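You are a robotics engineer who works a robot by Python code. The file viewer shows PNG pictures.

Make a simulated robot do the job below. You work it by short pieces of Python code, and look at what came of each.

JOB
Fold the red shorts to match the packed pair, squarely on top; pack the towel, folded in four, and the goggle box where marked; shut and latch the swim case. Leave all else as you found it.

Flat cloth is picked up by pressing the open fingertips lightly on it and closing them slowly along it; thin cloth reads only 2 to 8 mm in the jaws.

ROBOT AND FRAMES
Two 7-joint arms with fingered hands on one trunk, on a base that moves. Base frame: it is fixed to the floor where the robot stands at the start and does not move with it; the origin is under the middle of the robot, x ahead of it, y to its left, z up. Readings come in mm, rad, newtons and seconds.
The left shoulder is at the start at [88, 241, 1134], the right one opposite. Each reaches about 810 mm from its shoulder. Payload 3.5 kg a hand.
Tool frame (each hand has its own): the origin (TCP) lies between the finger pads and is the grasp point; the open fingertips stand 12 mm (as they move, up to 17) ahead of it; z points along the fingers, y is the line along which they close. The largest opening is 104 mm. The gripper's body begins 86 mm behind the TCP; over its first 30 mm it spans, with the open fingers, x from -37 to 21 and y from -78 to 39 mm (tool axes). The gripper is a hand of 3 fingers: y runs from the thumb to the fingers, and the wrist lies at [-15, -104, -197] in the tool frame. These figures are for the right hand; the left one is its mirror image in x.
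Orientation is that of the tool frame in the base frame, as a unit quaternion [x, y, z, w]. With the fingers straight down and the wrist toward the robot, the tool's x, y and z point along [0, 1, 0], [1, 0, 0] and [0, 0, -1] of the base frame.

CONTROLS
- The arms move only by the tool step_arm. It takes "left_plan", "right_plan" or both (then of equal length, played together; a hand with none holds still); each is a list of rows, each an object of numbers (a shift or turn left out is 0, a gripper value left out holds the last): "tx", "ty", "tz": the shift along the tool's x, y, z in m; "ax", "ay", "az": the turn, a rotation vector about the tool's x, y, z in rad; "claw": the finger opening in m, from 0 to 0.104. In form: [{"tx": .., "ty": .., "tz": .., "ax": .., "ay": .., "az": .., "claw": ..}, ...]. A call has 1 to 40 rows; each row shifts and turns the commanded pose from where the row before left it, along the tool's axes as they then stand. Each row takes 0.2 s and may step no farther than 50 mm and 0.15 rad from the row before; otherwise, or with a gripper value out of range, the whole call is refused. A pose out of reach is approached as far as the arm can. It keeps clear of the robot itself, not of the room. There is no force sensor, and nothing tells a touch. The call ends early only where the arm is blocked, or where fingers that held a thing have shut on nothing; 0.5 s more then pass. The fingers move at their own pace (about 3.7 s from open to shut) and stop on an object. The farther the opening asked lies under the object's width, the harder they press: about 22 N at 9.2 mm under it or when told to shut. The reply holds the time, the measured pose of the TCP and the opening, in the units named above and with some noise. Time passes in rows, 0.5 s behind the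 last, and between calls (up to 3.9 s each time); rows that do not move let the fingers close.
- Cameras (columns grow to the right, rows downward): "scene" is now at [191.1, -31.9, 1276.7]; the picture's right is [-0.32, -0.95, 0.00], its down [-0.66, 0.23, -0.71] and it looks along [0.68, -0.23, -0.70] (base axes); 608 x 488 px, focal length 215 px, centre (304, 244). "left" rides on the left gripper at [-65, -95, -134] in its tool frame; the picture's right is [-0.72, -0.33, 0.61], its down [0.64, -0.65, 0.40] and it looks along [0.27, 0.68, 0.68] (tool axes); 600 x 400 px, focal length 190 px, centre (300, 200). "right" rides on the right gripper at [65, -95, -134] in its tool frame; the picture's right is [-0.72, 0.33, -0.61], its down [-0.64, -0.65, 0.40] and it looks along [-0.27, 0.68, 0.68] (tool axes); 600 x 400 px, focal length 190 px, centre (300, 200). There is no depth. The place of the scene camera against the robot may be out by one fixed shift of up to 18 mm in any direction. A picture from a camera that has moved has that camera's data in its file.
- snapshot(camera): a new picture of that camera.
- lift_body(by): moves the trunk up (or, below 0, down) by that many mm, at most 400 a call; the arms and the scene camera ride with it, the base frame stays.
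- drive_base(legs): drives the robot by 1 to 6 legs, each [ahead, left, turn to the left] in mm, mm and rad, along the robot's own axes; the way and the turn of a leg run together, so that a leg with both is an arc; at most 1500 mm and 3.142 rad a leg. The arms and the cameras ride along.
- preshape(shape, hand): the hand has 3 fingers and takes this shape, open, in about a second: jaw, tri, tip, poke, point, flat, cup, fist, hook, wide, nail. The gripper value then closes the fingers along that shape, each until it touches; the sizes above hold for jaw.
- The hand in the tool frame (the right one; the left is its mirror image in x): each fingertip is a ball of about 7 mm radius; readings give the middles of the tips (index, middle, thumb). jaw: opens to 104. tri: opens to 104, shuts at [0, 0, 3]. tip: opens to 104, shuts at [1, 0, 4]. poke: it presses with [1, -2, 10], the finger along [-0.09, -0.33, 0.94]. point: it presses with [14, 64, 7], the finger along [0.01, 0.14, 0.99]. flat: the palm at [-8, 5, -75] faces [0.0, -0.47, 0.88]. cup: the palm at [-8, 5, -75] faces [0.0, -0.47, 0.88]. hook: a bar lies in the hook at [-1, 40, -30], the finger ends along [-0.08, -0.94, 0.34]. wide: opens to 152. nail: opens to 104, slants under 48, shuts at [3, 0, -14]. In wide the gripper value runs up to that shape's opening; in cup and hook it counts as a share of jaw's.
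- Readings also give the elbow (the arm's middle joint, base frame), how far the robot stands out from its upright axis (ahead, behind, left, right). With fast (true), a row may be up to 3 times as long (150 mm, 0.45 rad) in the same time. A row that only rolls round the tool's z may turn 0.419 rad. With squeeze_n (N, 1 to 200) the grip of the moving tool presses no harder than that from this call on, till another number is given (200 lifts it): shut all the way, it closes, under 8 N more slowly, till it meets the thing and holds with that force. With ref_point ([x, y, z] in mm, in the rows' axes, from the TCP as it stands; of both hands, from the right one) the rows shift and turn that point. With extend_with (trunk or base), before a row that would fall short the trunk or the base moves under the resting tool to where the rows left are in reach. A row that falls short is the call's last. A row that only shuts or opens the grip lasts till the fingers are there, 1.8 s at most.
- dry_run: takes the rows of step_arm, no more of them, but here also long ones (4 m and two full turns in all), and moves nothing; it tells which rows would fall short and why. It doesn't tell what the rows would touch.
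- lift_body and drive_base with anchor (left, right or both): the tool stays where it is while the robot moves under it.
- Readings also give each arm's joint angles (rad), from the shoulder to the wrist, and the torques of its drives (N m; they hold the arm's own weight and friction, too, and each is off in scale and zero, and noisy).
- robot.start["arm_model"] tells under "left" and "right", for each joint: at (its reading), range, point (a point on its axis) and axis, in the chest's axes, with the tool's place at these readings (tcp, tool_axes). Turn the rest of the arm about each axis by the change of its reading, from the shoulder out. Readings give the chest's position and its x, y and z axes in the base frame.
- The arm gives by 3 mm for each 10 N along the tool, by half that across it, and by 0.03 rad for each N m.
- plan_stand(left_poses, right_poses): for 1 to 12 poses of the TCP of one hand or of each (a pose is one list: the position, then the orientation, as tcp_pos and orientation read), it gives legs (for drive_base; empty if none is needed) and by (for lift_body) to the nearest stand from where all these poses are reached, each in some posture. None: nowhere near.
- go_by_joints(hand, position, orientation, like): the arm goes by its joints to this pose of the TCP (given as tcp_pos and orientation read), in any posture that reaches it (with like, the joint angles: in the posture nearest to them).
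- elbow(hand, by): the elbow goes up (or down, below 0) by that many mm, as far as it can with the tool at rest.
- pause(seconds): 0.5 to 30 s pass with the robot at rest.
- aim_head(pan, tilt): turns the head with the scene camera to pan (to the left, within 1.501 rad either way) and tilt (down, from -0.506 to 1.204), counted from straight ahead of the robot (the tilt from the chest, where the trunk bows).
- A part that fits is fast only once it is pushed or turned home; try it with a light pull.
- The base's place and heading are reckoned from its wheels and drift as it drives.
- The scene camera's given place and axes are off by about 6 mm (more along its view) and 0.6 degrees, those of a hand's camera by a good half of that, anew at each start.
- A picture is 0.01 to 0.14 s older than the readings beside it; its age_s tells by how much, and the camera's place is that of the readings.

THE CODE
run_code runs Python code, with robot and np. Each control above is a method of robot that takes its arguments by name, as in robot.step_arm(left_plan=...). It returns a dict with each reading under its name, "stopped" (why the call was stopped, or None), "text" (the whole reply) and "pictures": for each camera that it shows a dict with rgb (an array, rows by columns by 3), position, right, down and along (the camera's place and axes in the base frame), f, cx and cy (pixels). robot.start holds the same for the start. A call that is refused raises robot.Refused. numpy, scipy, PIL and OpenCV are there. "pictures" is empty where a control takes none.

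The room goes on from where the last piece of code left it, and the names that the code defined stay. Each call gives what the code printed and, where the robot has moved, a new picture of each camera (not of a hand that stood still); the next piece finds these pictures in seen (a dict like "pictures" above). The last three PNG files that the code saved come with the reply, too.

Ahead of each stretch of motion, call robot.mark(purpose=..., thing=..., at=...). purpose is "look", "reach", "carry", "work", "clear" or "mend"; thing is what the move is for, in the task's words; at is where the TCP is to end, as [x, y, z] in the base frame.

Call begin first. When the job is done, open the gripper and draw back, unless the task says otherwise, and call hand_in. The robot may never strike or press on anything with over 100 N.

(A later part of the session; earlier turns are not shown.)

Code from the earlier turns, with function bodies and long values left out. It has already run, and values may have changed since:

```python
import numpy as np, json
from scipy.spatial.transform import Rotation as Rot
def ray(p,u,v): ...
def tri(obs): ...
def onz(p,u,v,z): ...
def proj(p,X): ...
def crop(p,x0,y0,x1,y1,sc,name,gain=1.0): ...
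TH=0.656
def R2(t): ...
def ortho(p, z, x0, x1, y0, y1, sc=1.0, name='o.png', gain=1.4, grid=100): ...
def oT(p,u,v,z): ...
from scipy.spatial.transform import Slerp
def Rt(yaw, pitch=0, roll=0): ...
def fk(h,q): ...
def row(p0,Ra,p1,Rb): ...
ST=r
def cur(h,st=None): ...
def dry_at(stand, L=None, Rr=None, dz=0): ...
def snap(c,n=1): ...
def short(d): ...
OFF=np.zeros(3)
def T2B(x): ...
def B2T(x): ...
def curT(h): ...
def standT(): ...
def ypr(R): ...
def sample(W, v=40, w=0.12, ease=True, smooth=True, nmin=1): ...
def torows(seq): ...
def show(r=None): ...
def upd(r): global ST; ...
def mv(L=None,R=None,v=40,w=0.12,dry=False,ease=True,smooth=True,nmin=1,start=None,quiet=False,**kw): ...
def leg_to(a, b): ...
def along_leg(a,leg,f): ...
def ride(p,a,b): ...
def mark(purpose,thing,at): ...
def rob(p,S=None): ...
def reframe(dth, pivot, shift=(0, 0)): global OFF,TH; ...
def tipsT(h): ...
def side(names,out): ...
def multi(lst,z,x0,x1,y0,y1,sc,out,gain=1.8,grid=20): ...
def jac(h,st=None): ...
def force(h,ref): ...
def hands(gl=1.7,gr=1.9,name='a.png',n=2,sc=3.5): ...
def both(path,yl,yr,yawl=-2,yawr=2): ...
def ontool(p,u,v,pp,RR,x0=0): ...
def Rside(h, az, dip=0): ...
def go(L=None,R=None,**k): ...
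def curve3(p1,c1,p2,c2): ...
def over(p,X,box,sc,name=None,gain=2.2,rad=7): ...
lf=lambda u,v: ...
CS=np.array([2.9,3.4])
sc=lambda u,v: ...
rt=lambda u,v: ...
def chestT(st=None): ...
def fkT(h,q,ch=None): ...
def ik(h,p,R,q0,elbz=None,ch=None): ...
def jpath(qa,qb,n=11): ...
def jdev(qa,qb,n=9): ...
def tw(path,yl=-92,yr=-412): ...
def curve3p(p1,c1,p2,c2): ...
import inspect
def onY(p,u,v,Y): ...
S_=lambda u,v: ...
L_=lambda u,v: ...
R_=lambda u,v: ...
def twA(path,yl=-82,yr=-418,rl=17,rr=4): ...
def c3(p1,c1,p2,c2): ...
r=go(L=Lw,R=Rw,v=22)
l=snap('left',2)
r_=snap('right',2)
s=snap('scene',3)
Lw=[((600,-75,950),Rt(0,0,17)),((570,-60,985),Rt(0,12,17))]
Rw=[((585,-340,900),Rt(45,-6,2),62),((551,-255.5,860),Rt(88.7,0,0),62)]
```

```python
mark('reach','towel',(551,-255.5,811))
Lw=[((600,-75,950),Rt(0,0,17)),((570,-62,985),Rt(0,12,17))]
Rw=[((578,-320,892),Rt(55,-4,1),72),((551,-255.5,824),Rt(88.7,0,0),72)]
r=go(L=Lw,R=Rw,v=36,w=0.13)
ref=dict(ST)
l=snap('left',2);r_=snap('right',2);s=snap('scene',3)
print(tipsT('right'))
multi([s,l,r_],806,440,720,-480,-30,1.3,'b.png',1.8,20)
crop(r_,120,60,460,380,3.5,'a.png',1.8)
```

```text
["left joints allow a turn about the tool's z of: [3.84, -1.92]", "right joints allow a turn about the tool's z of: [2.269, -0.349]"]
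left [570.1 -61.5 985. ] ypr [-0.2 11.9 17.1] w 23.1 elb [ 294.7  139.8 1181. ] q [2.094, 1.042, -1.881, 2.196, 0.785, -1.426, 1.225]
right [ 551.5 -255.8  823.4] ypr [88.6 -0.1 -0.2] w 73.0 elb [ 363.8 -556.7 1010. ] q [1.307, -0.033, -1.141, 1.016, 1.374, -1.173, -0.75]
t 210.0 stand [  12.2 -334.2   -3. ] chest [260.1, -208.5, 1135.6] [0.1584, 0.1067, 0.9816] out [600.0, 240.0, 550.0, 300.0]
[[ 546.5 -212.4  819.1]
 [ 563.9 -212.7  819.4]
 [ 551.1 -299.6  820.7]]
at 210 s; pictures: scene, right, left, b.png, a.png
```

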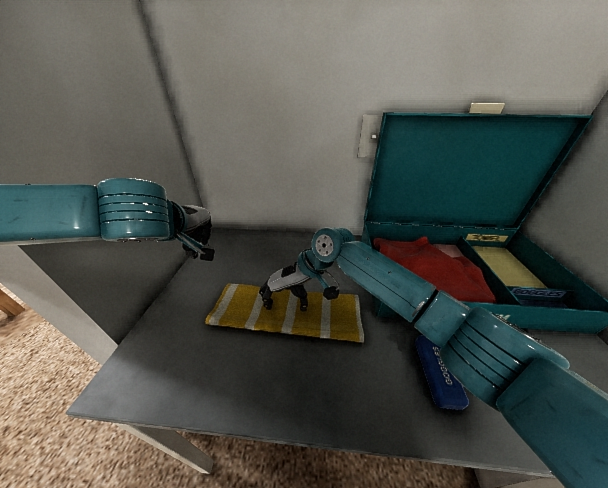

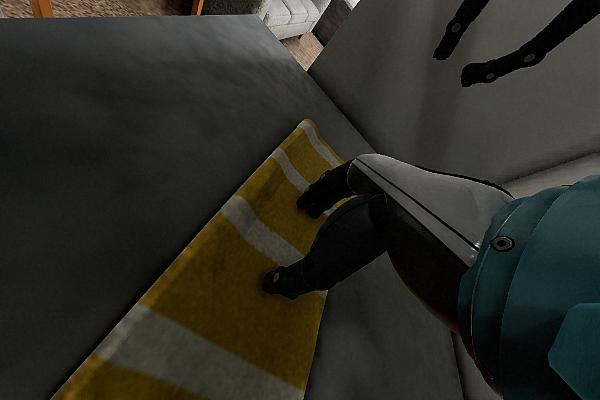

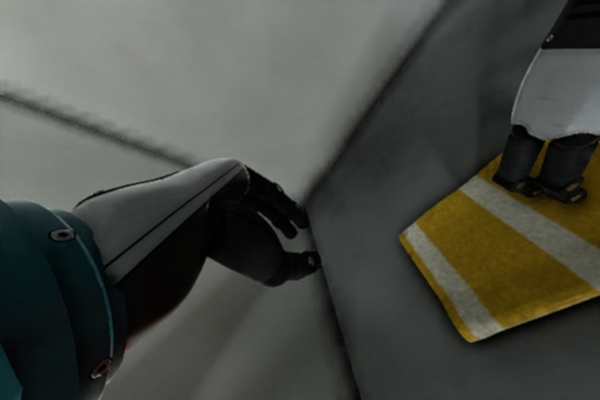

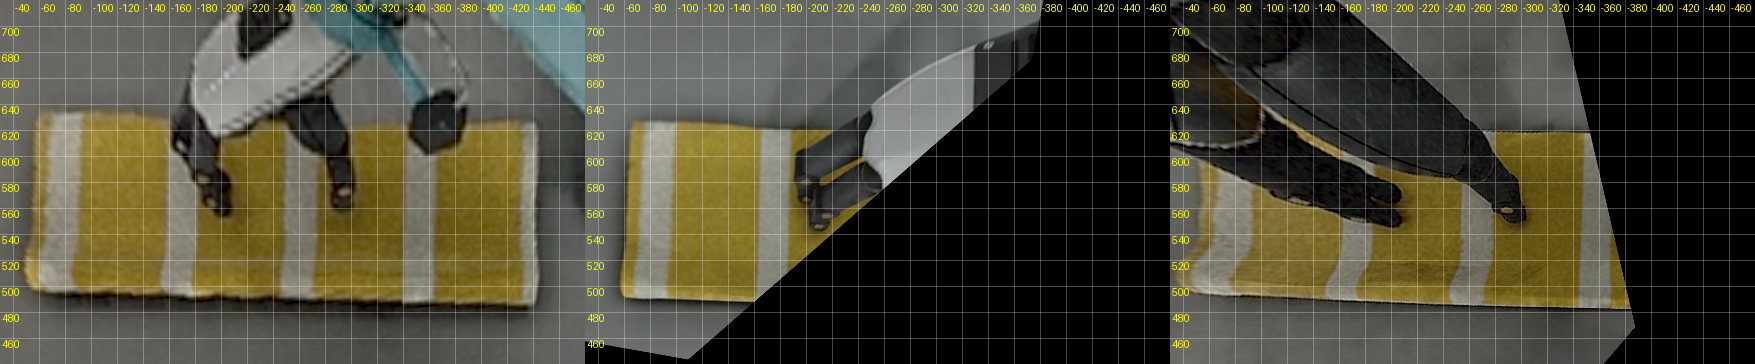

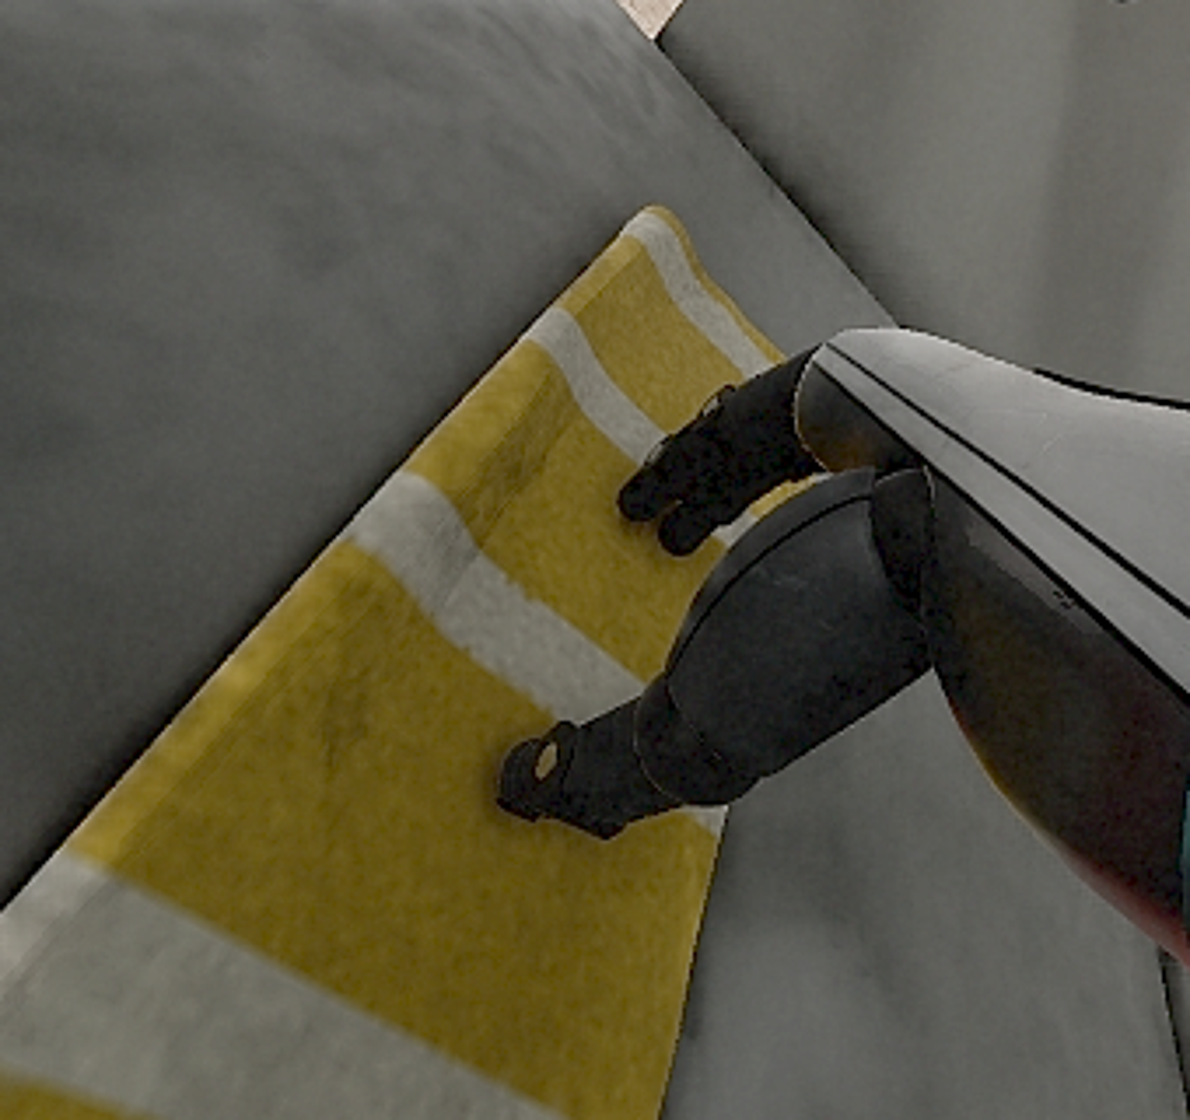

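```python
r=mv(R=[((550,-254.5,809.5),Rt(88.7,0.8,0))],v=6,ease=False)
print(force('right',ref).round(1));print(tipsT('right'))
```

```text
["right joints allow a turn about the tool's z of: [2.269, -0.349]"]
left [569.5 -62.3 985.4] ypr [-0.2 11.9 17.2] w 23.1 elb [ 294.7  139.8 1181. ] q [2.089, 1.04, -1.883, 2.194, 0.782, -1.424, 1.227]
right [ 550.7 -254.2  815.3] ypr [88.6  0.7 -0.5] w 71.9 elb [ 363.5 -558.9 1012. ] q [1.314, -0.024, -1.197, 1.002, 1.424, -1.115, -0.768]
t 211.1 stand [  12.2 -334.2   -3. ] chest [259.3, -209.5, 1136.8] [0.157, 0.1052, 0.982] out [600.0, 240.0, 550.0, 300.0]
[ 0.8 -1.9 11.8]
[[ 546.  -212.4  812.4]
 [ 563.1 -211.   811.9]
 [ 549.5 -298.9  812.1]]
at 211 s; pictures: scene, right
```

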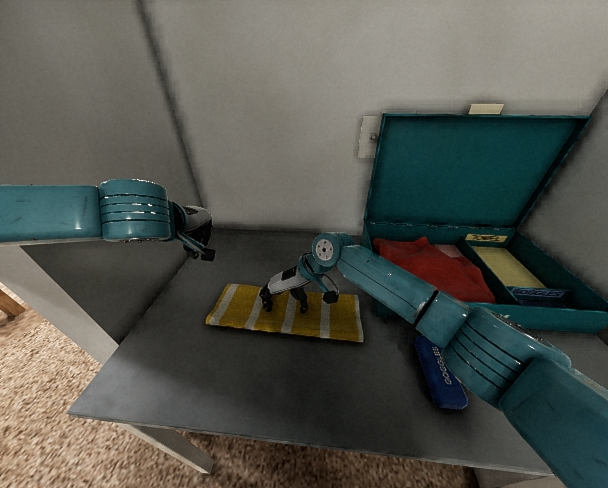

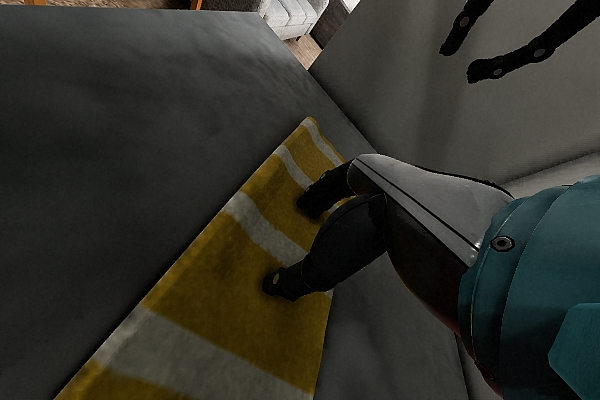

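```python
mark('work','towel',(550,-254.5,815))
rows=[{'claw':w/1000} for w in list(range(67,0,-5))]+[{'claw':0.0},{'claw':0.0}]
r=upd(robot.step_arm(right_plan=rows,squeeze_n=200));show(r)
print(force('right',ref).round(1));print(tipsT('right'))
r_=snap('right',2);s=snap('scene',3)
crop(r_,120,60,460,380,3.5,'a.png',1.9);crop(s,180,230,400,370,5,'b.png',1.4)
```

```text
["right joints allow a turn about the tool's z of: [2.269, -0.349]"]
left [569.4 -61.9 985.6] ypr [-0.2 11.9 17.1] w 23.1 elb [ 294.7  139.8 1182. ] q [2.091, 1.04, -1.883, 2.194, 0.784, -1.424, 1.227]
right [ 550.8 -252.3  815.2] ypr [88.9  1.2 -0.1] w 14.5 elb [ 363.9 -556.7 1012. ] q [1.312, -0.03, -1.19, 0.984, 1.436, -1.117, -0.789]
t 215.7 stand [  12.2 -334.2   -3. ] chest [259.1, -209.3, 1136.7] [0.1569, 0.1054, 0.982] out [600.0, 240.0, 550.0, 300.0]
[-0.8  0.1 13. ]
[[ 543.9 -238.   812.6]
 [ 562.6 -238.6  812.4]
 [ 549.  -260.2  814.1]]
at 216 s; pictures: scene, right, a.png, b.png
```

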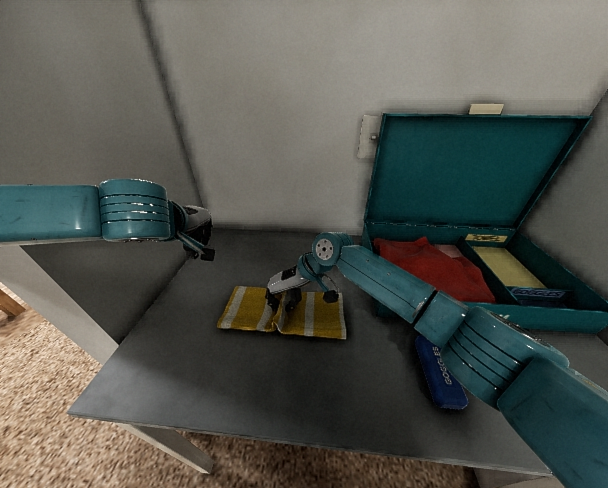

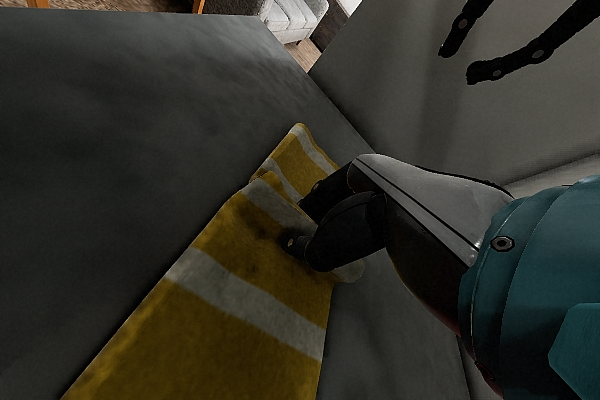

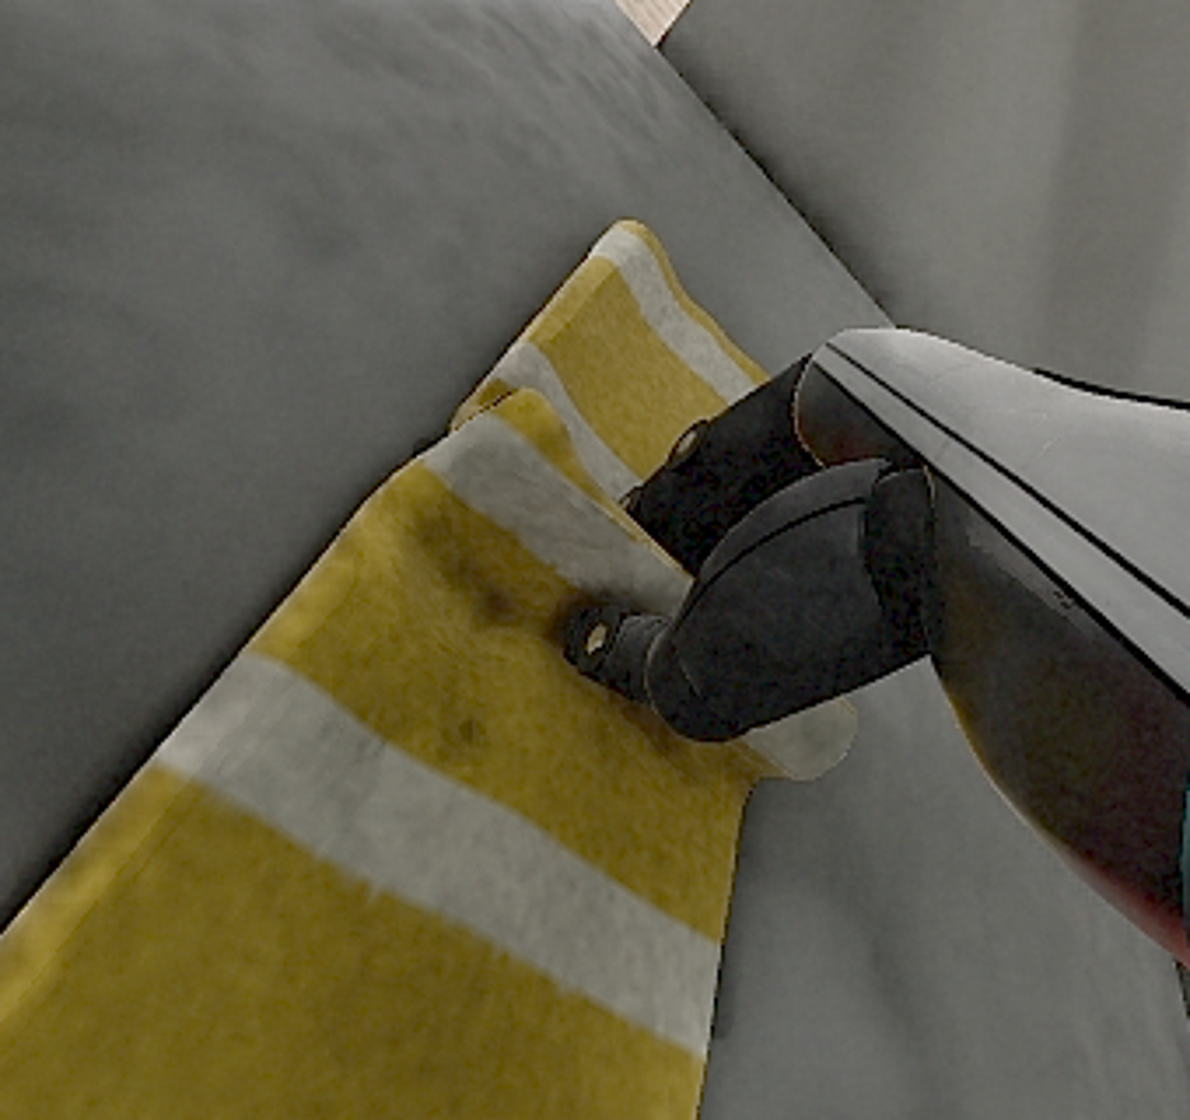

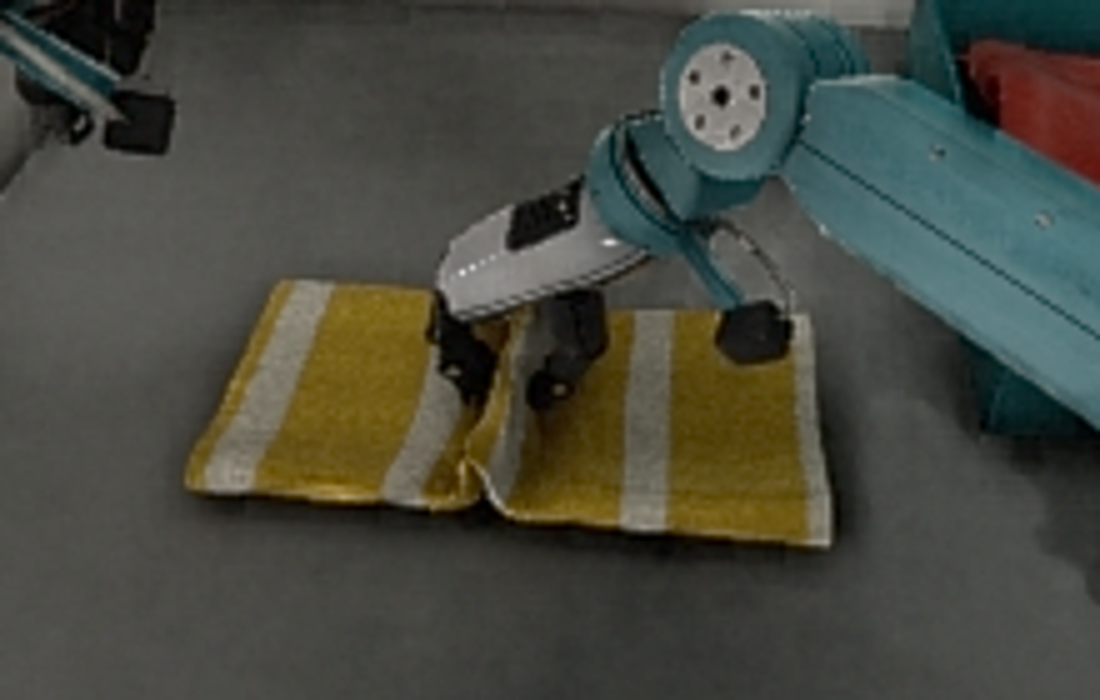

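```python
l=snap('left',2);q=robot.snapshot(camera='right');print({k:v for k,v in q.items() if 'width' in k})
multi([s,l,r_],806,440,720,-480,-30,1.3,'b.png',1.8,20)
crop(l,380,60,600,360,4,'a.png',1.9)
```

```text
{}
at 216 s; pictures: b.png, a.png
```

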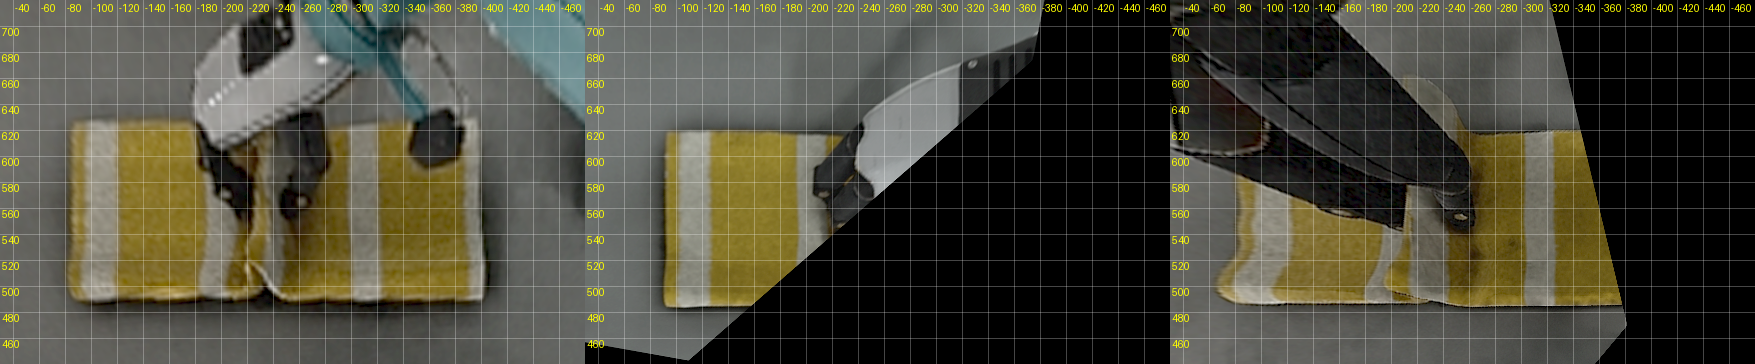

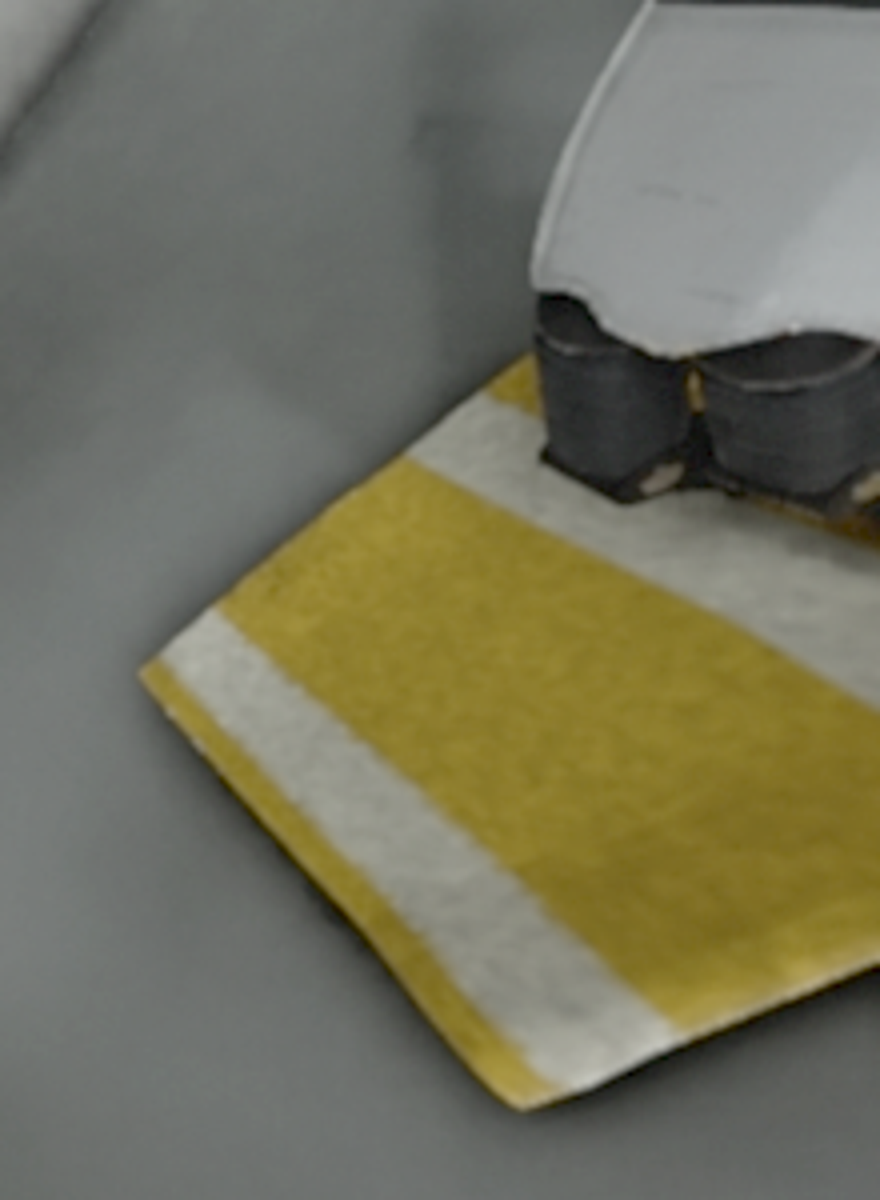

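```python
mark('work','towel',(550,-252,1000))
R_p=Rt(88.7,0.8,0)
st={'right':(np.array([550,-254.5,809.5]),R_p)}
r=go(R=[((550,-254,840),R_p)],v=9,ease=False,start=st)
if r is not None and not r.get('stopped') and ST['right_width']>0.5:
    r=go(R=[((550,-254,1000),R_p)],v=28)
l=snap('left',2);r_=snap('right',2);s=snap('scene',3)
crop(s,200,170,400,370,5,'b.png',1.4)
```

```text
["right joints allow a turn about the tool's z of: [2.269, -0.349]"]
left [570.  -61.9 985.4] ypr [-0.2 11.9 17.1] w 23.1 elb [ 294.7  139.8 1182. ] q [2.091, 1.04, -1.883, 2.194, 0.784, -1.426, 1.227]
right [ 550.  -254.5  840.1] ypr [89.   0.7  0. ] w 13.0 elb [ 368.1 -561.2 1022. ] q [1.347, -0.016, -1.175, 1.038, 1.435, -1.166, -0.735]
t 216.9 stand [  12.2 -334.2   -3. ] chest [259.7, -208.9, 1136.7] [0.1575, 0.1059, 0.9818] out [600.0, 240.0, 550.0, 300.0]
["right joints allow a turn about the tool's z of: [2.269, -0.524]"]
left [570.  -61.9 985.2] ypr [-0.2 11.9 17.1] w 23.1 elb [ 294.7  139.8 1181. ] q [2.093, 1.04, -1.883, 2.196, 0.784, -1.426, 1.225]
right [ 550.2 -254.3  999.9] ypr [88.4  0.8 -0.1] w 13.0 elb [ 388.1 -561.2 1105. ] q [1.627, -0.024, -1.072, 1.091, 1.55, -1.379, -0.555]
t 218.9 stand [  12.2 -334.2   -3. ] chest [259.9, -208.8, 1136.2] [0.1579, 0.1062, 0.9817] out [600.0, 240.0, 550.0, 300.0]
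at 220 s; pictures: scene, right, b.png
```

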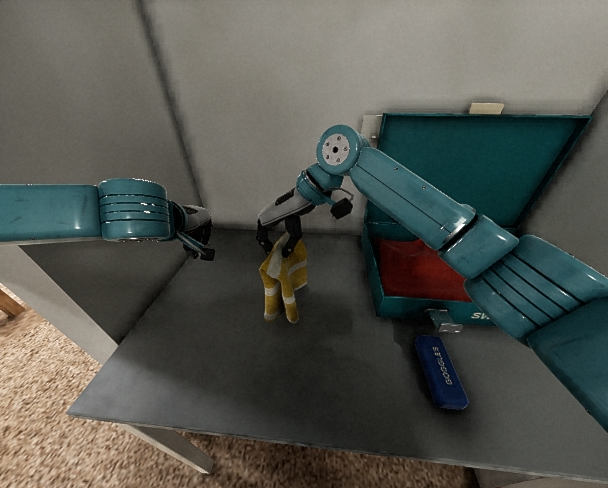

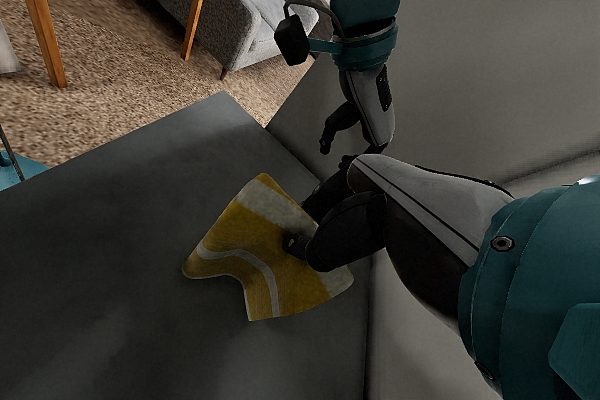

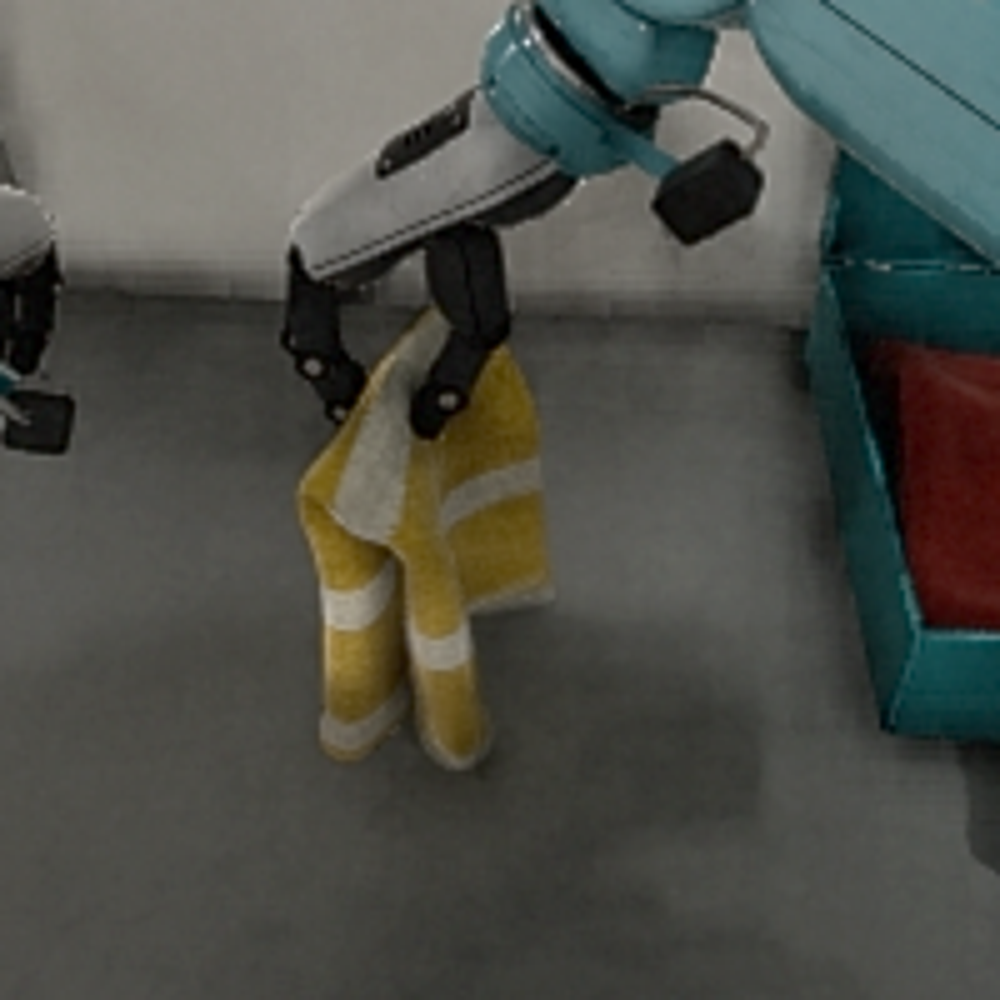

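```python
crop(r_,160,140,400,340,5,'a.png',2.0)
crop(l,300,0,600,400,3,'c.png',1.9)
crop(s,245,225,330,335,10,'b.png',1.5)
```

```text
at 220 s; pictures: a.png, c.png, b.png
```

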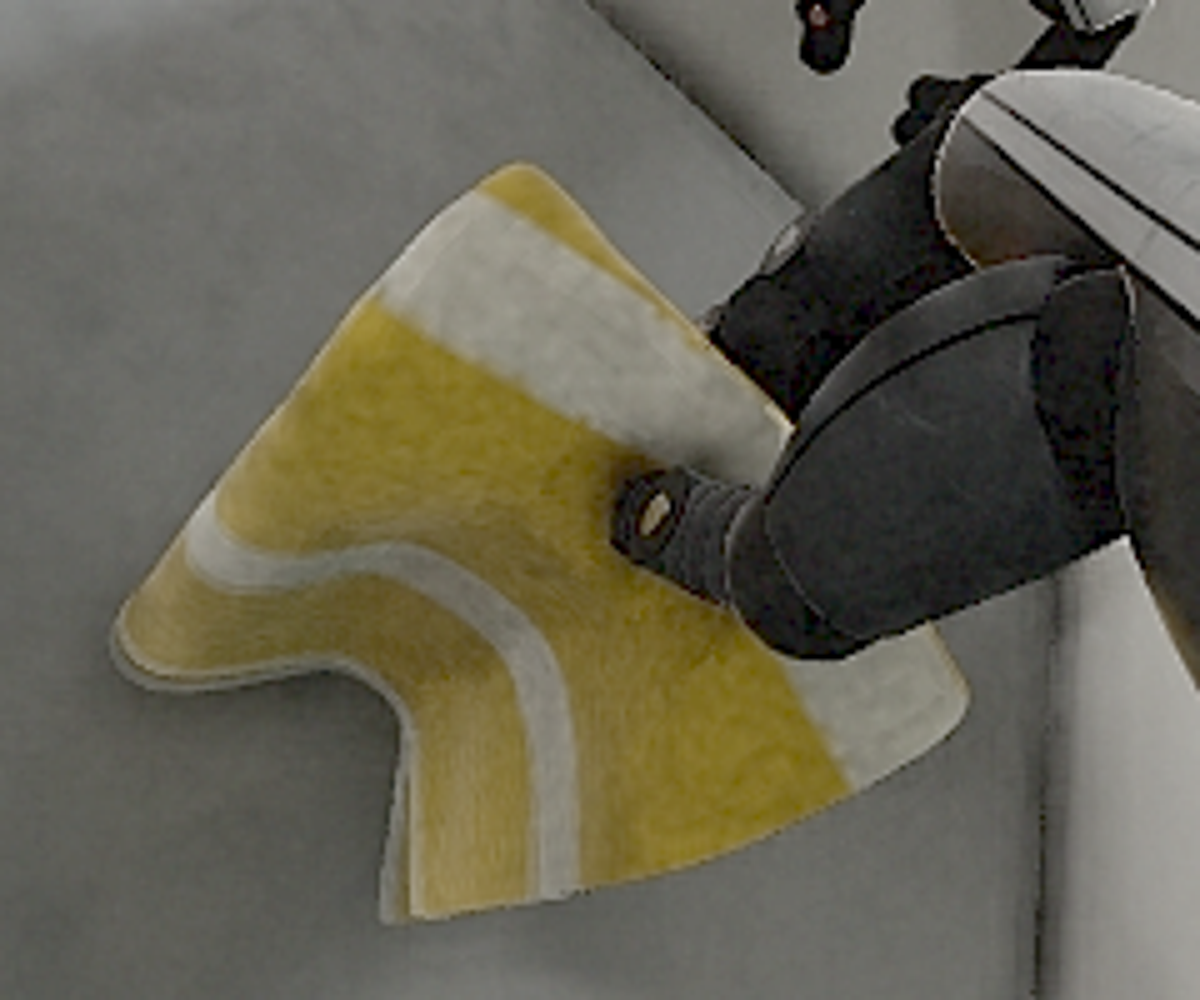

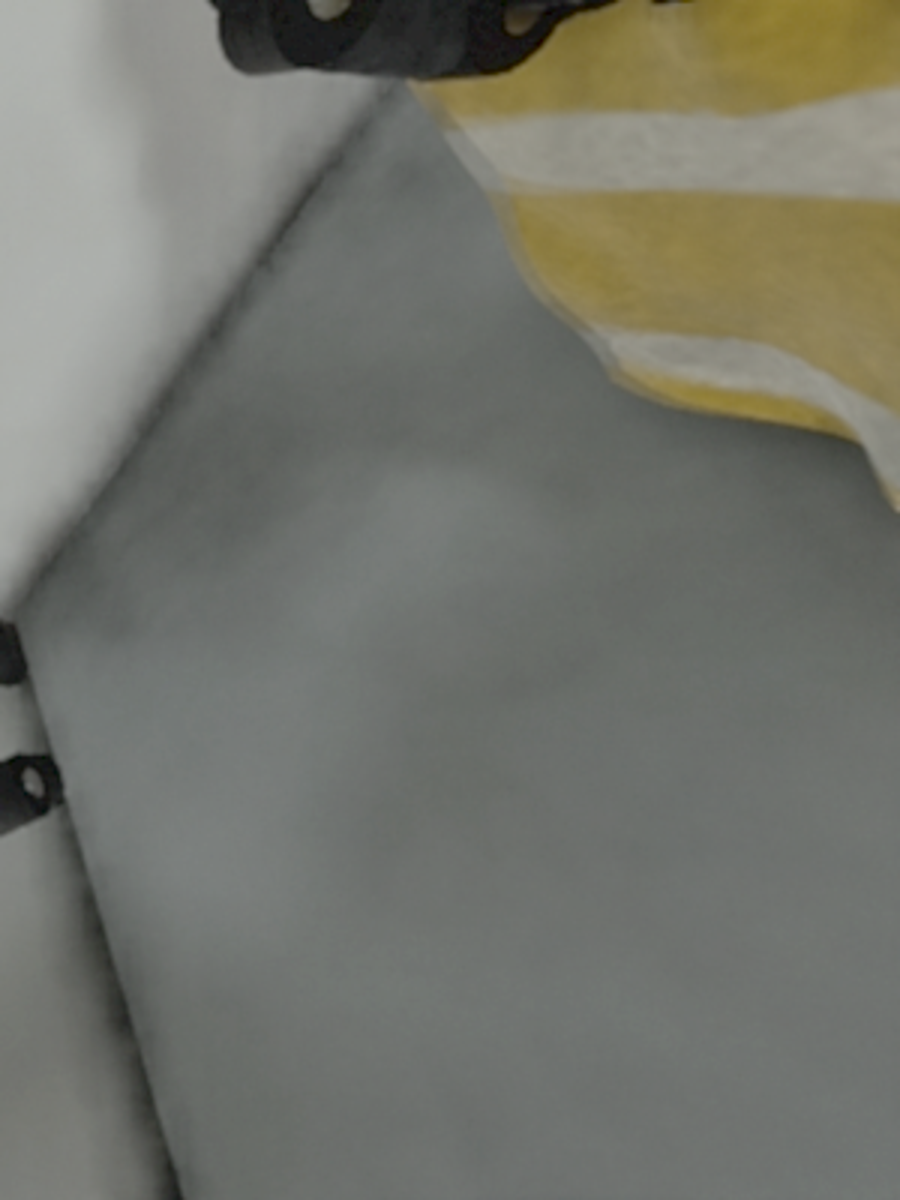

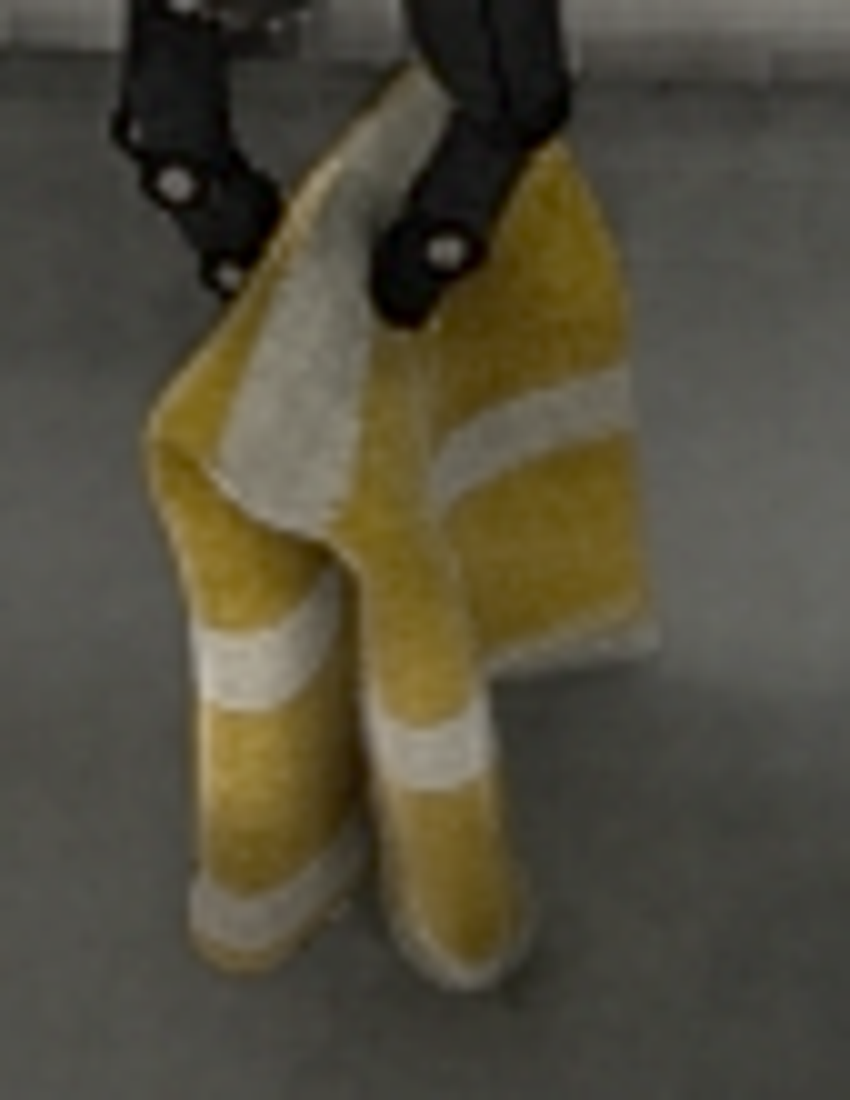

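```python
S_=lambda u,v:(s,245+u/10+CS[0],225+v/10+CS[1]);R_=lambda u,v:(r_,160+u/5,140+v/5)
for n,o in [('open corner',[S_(658,645),R_(400,920)]),('nose low',[S_(470,990),R_(115,655)]),('s4 top edge',[S_(630,372),R_(580,890)]),('s4 low edge',[S_(635,430),R_(535,903)]),
 ('apex near',[S_(150,430),R_(520,168)]),('apex far',[S_(415,65),R_(968,700)]),('s3 near low',[S_(330,535),R_(375,297)]),('s4 nose top',[S_(400,728),R_(212,495)])]:
    x,e=tri(o);print(n,B2T(x).round(),e.round(1))
print('left-half nose low',onY(s,*S_(240,975)[1:],-232).round(), [B2T(tri([S_(240,975),(l,300+900/3+3,515/3-2.5)])[0]).round()])
for u,v in[(612,378),(700,412),(860,445),(898,510),(447,130),(495,195)]:
    print([onY(l,300+u/3+3,v/3-2.5,Y).round() for Y in(-235,-255,-275)])
```

```text
open corner [ 607. -313.  826.] [5.2 5.2]
nose low [ 502. -281.  817.] [2.5 2.5]
s4 top edge [ 595. -306.  936.] [2.4 2.4]
s4 low edge [ 599. -308.  913.] [2.4 2.4]
apex near [ 493. -225. 1008.] [0.1 0.1]
apex far [ 632. -253.  998.] [2.3 2.3]
s3 near low [ 487. -257.  991.] [2. 2.]
s4 nose top [ 491. -271.  927.] [2.8 2.8]
left-half nose low [ 476. -232.  858.] [array([ 532., -226.,  804.])]
[array([ 610., -235.,  852.]), array([ 653., -255.,  791.]), array([ 697., -275.,  729.])]
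[array([ 587., -235.,  844.]), array([ 624., -255.,  781.]), array([ 662., -275.,  717.])]
[array([ 551., -235.,  852.]), array([ 579., -255.,  791.]), array([ 606., -275.,  730.])]
[array([ 550., -235.,  815.]), array([ 577., -255.,  744.]), array([ 603., -275.,  672.])]
[array([ 601., -235.,  968.]), array([ 642., -255.,  939.]), array([ 683., -275.,  910.])]
[array([ 601., -235.,  945.]), array([ 642., -255.,  910.]), array([ 683., -275.,  874.])]
at 220 s; pictures: none, as the robot has not moved
```

```python
crop(s,100,380,608,488,2.5,'a.png',2.4)
crop(r_,0,80,160,260,5,'b.png',2.0)
print(B2T(np.array([0,0,0.])),TH,OFF, B2T(np.array(s['position'])))
for u,v in[(304,487),(304,460),(304,445)]: print(oT(s,u,v,0).round(),oT(s,u,v,798).round())
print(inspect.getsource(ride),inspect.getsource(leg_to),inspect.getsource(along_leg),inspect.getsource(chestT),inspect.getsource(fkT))
```

```text
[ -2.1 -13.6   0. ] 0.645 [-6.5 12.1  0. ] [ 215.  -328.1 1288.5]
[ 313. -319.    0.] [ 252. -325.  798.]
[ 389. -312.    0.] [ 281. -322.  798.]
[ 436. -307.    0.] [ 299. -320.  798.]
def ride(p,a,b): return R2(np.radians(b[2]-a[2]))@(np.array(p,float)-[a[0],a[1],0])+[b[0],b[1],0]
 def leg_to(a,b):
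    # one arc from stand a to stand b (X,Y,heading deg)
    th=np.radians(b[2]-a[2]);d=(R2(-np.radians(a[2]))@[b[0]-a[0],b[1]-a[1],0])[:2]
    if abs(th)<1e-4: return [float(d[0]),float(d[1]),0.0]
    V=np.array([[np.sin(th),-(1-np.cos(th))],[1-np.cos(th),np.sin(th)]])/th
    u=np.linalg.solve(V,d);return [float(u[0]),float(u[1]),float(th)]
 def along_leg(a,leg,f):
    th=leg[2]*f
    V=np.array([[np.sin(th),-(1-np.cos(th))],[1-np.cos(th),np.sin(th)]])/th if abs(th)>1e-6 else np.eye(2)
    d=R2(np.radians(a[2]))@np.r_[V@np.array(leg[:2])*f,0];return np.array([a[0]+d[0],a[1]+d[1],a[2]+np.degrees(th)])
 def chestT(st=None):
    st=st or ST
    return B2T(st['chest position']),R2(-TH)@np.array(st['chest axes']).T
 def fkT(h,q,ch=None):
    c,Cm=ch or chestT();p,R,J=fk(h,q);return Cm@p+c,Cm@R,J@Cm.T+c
at 220 s; pictures: a.png, b.png
```

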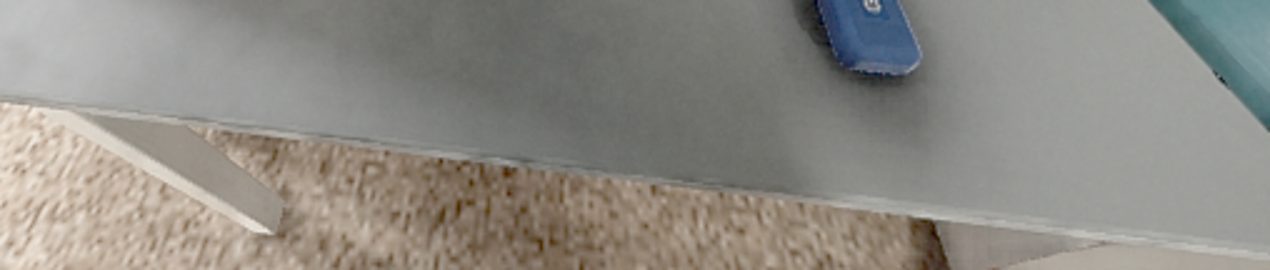

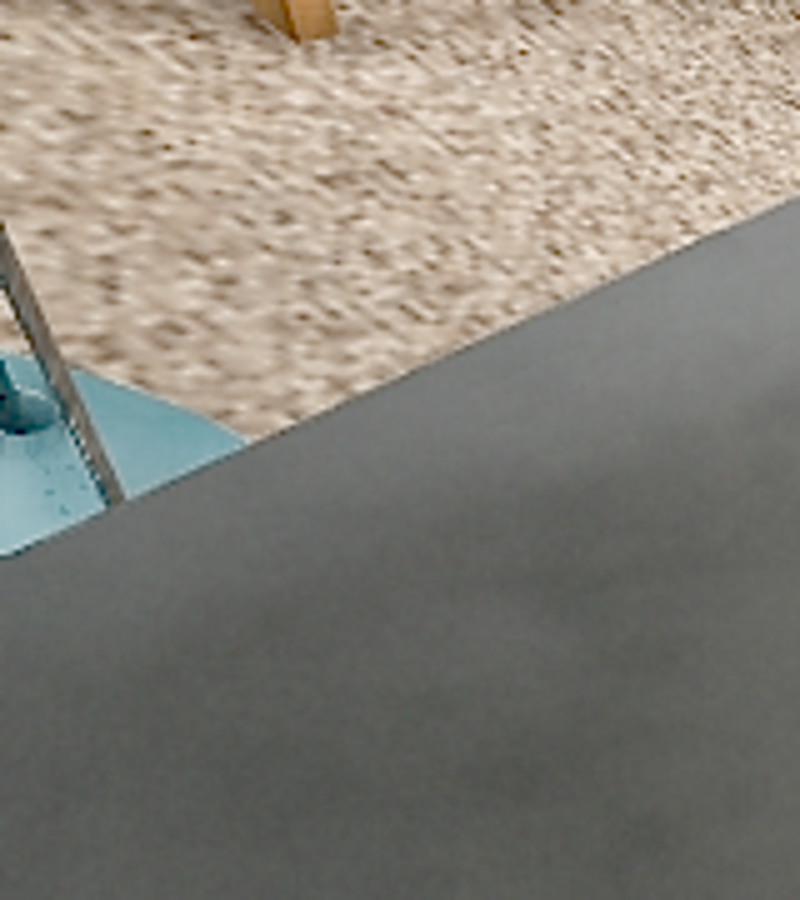

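```python
st0=standT();print(st0)
st1=(55,-480,-3)
def chest_at(st,dz=0):
    c,Cm=chestT();a=standT();return ride(c,a,st)+[0,0,dz],R2(np.radians(st[2]-a[2]))@Cm
def simpath(h,W,st,q=None,n=6,dz=0):
    ch=chest_at(st,dz);q=np.array(ST[h+'_joint angles']) if q is None else q
    p0,Ra,_=fkT(h,q,ch)
    for p,R,*_ in W:
        sl=Slerp([0,1],Rot.from_matrix([Ra,R]))
        for t in np.linspace(0,1,n+1)[1:]:
            q,e=ik(h,p0+(np.array(p)-p0)*t,sl(t).as_matrix(),q,ch=ch)
        pp,RR,J=fkT(h,q,ch);print(h[0],np.round(p),q.round(2),round(e,1),'elb',J[3].round(),'wr',J[5].round());p0,Ra=np.array(p,float),R
    return q
W=[((600,-440,1075),Rt(75,8,0)),((680,-660,1095),Rt(30,30,0)),((780,-880,1085),Rt(3,45,0)),((815,-909,1010),Rt(0,48,0)),((790,-909,950),Rt(0,45,0)),((745,-909,895),Rt(0,40,0)),((712,-909,862),Rt(0,35,0))]
simpath('right',W,st1)
print(short(dry_at(st1,Rr=W)))
```

```text
[  12.2 -334.2   -3. ]
r [ 600 -440 1075] [ 1.7  0.2 -1.   1.3  1.5 -1.3 -0.2] 0.0 elb [ 430. -764. 1121.] wr [ 581. -570. 1256.]
r [ 680 -660 1095] [ 1.4  0.8 -0.8  1.8  1.1 -1.   0.3] 0.0 elb [ 346. -925. 1066.] wr [ 524. -768. 1214.]
r [ 780 -880 1085] [ 1.2  0.8 -0.6  1.4  0.7 -0.6  0.3] 0.0 elb [ 312. -949. 1045.] wr [ 568. -906. 1151.]
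r [ 815 -909 1010] [ 1.1  0.8 -0.7  1.2  0.7 -0.3  0.3] 0.0 elb [ 323. -927. 1017.] wr [ 598. -924. 1064.]
r [ 790 -909  950] [ 1.   0.8 -0.6  1.2  0.6 -0.3  0.3] 0.0 elb [ 298. -931.  989.] wr [ 577. -924. 1016.]
r [ 745 -909  895] [ 0.8  0.8 -0.5  1.4  0.5 -0.4  0.4] 0.0 elb [ 259. -942.  967.] wr [ 538. -924.  979.]
r [ 712 -909  862] [ 0.7  0.9 -0.5  1.5  0.5 -0.4  0.5] 0.0 elb [ 235. -952.  963.] wr [ 513. -924.  964.]
every row is in reach
at 221 s; pictures: scene
```

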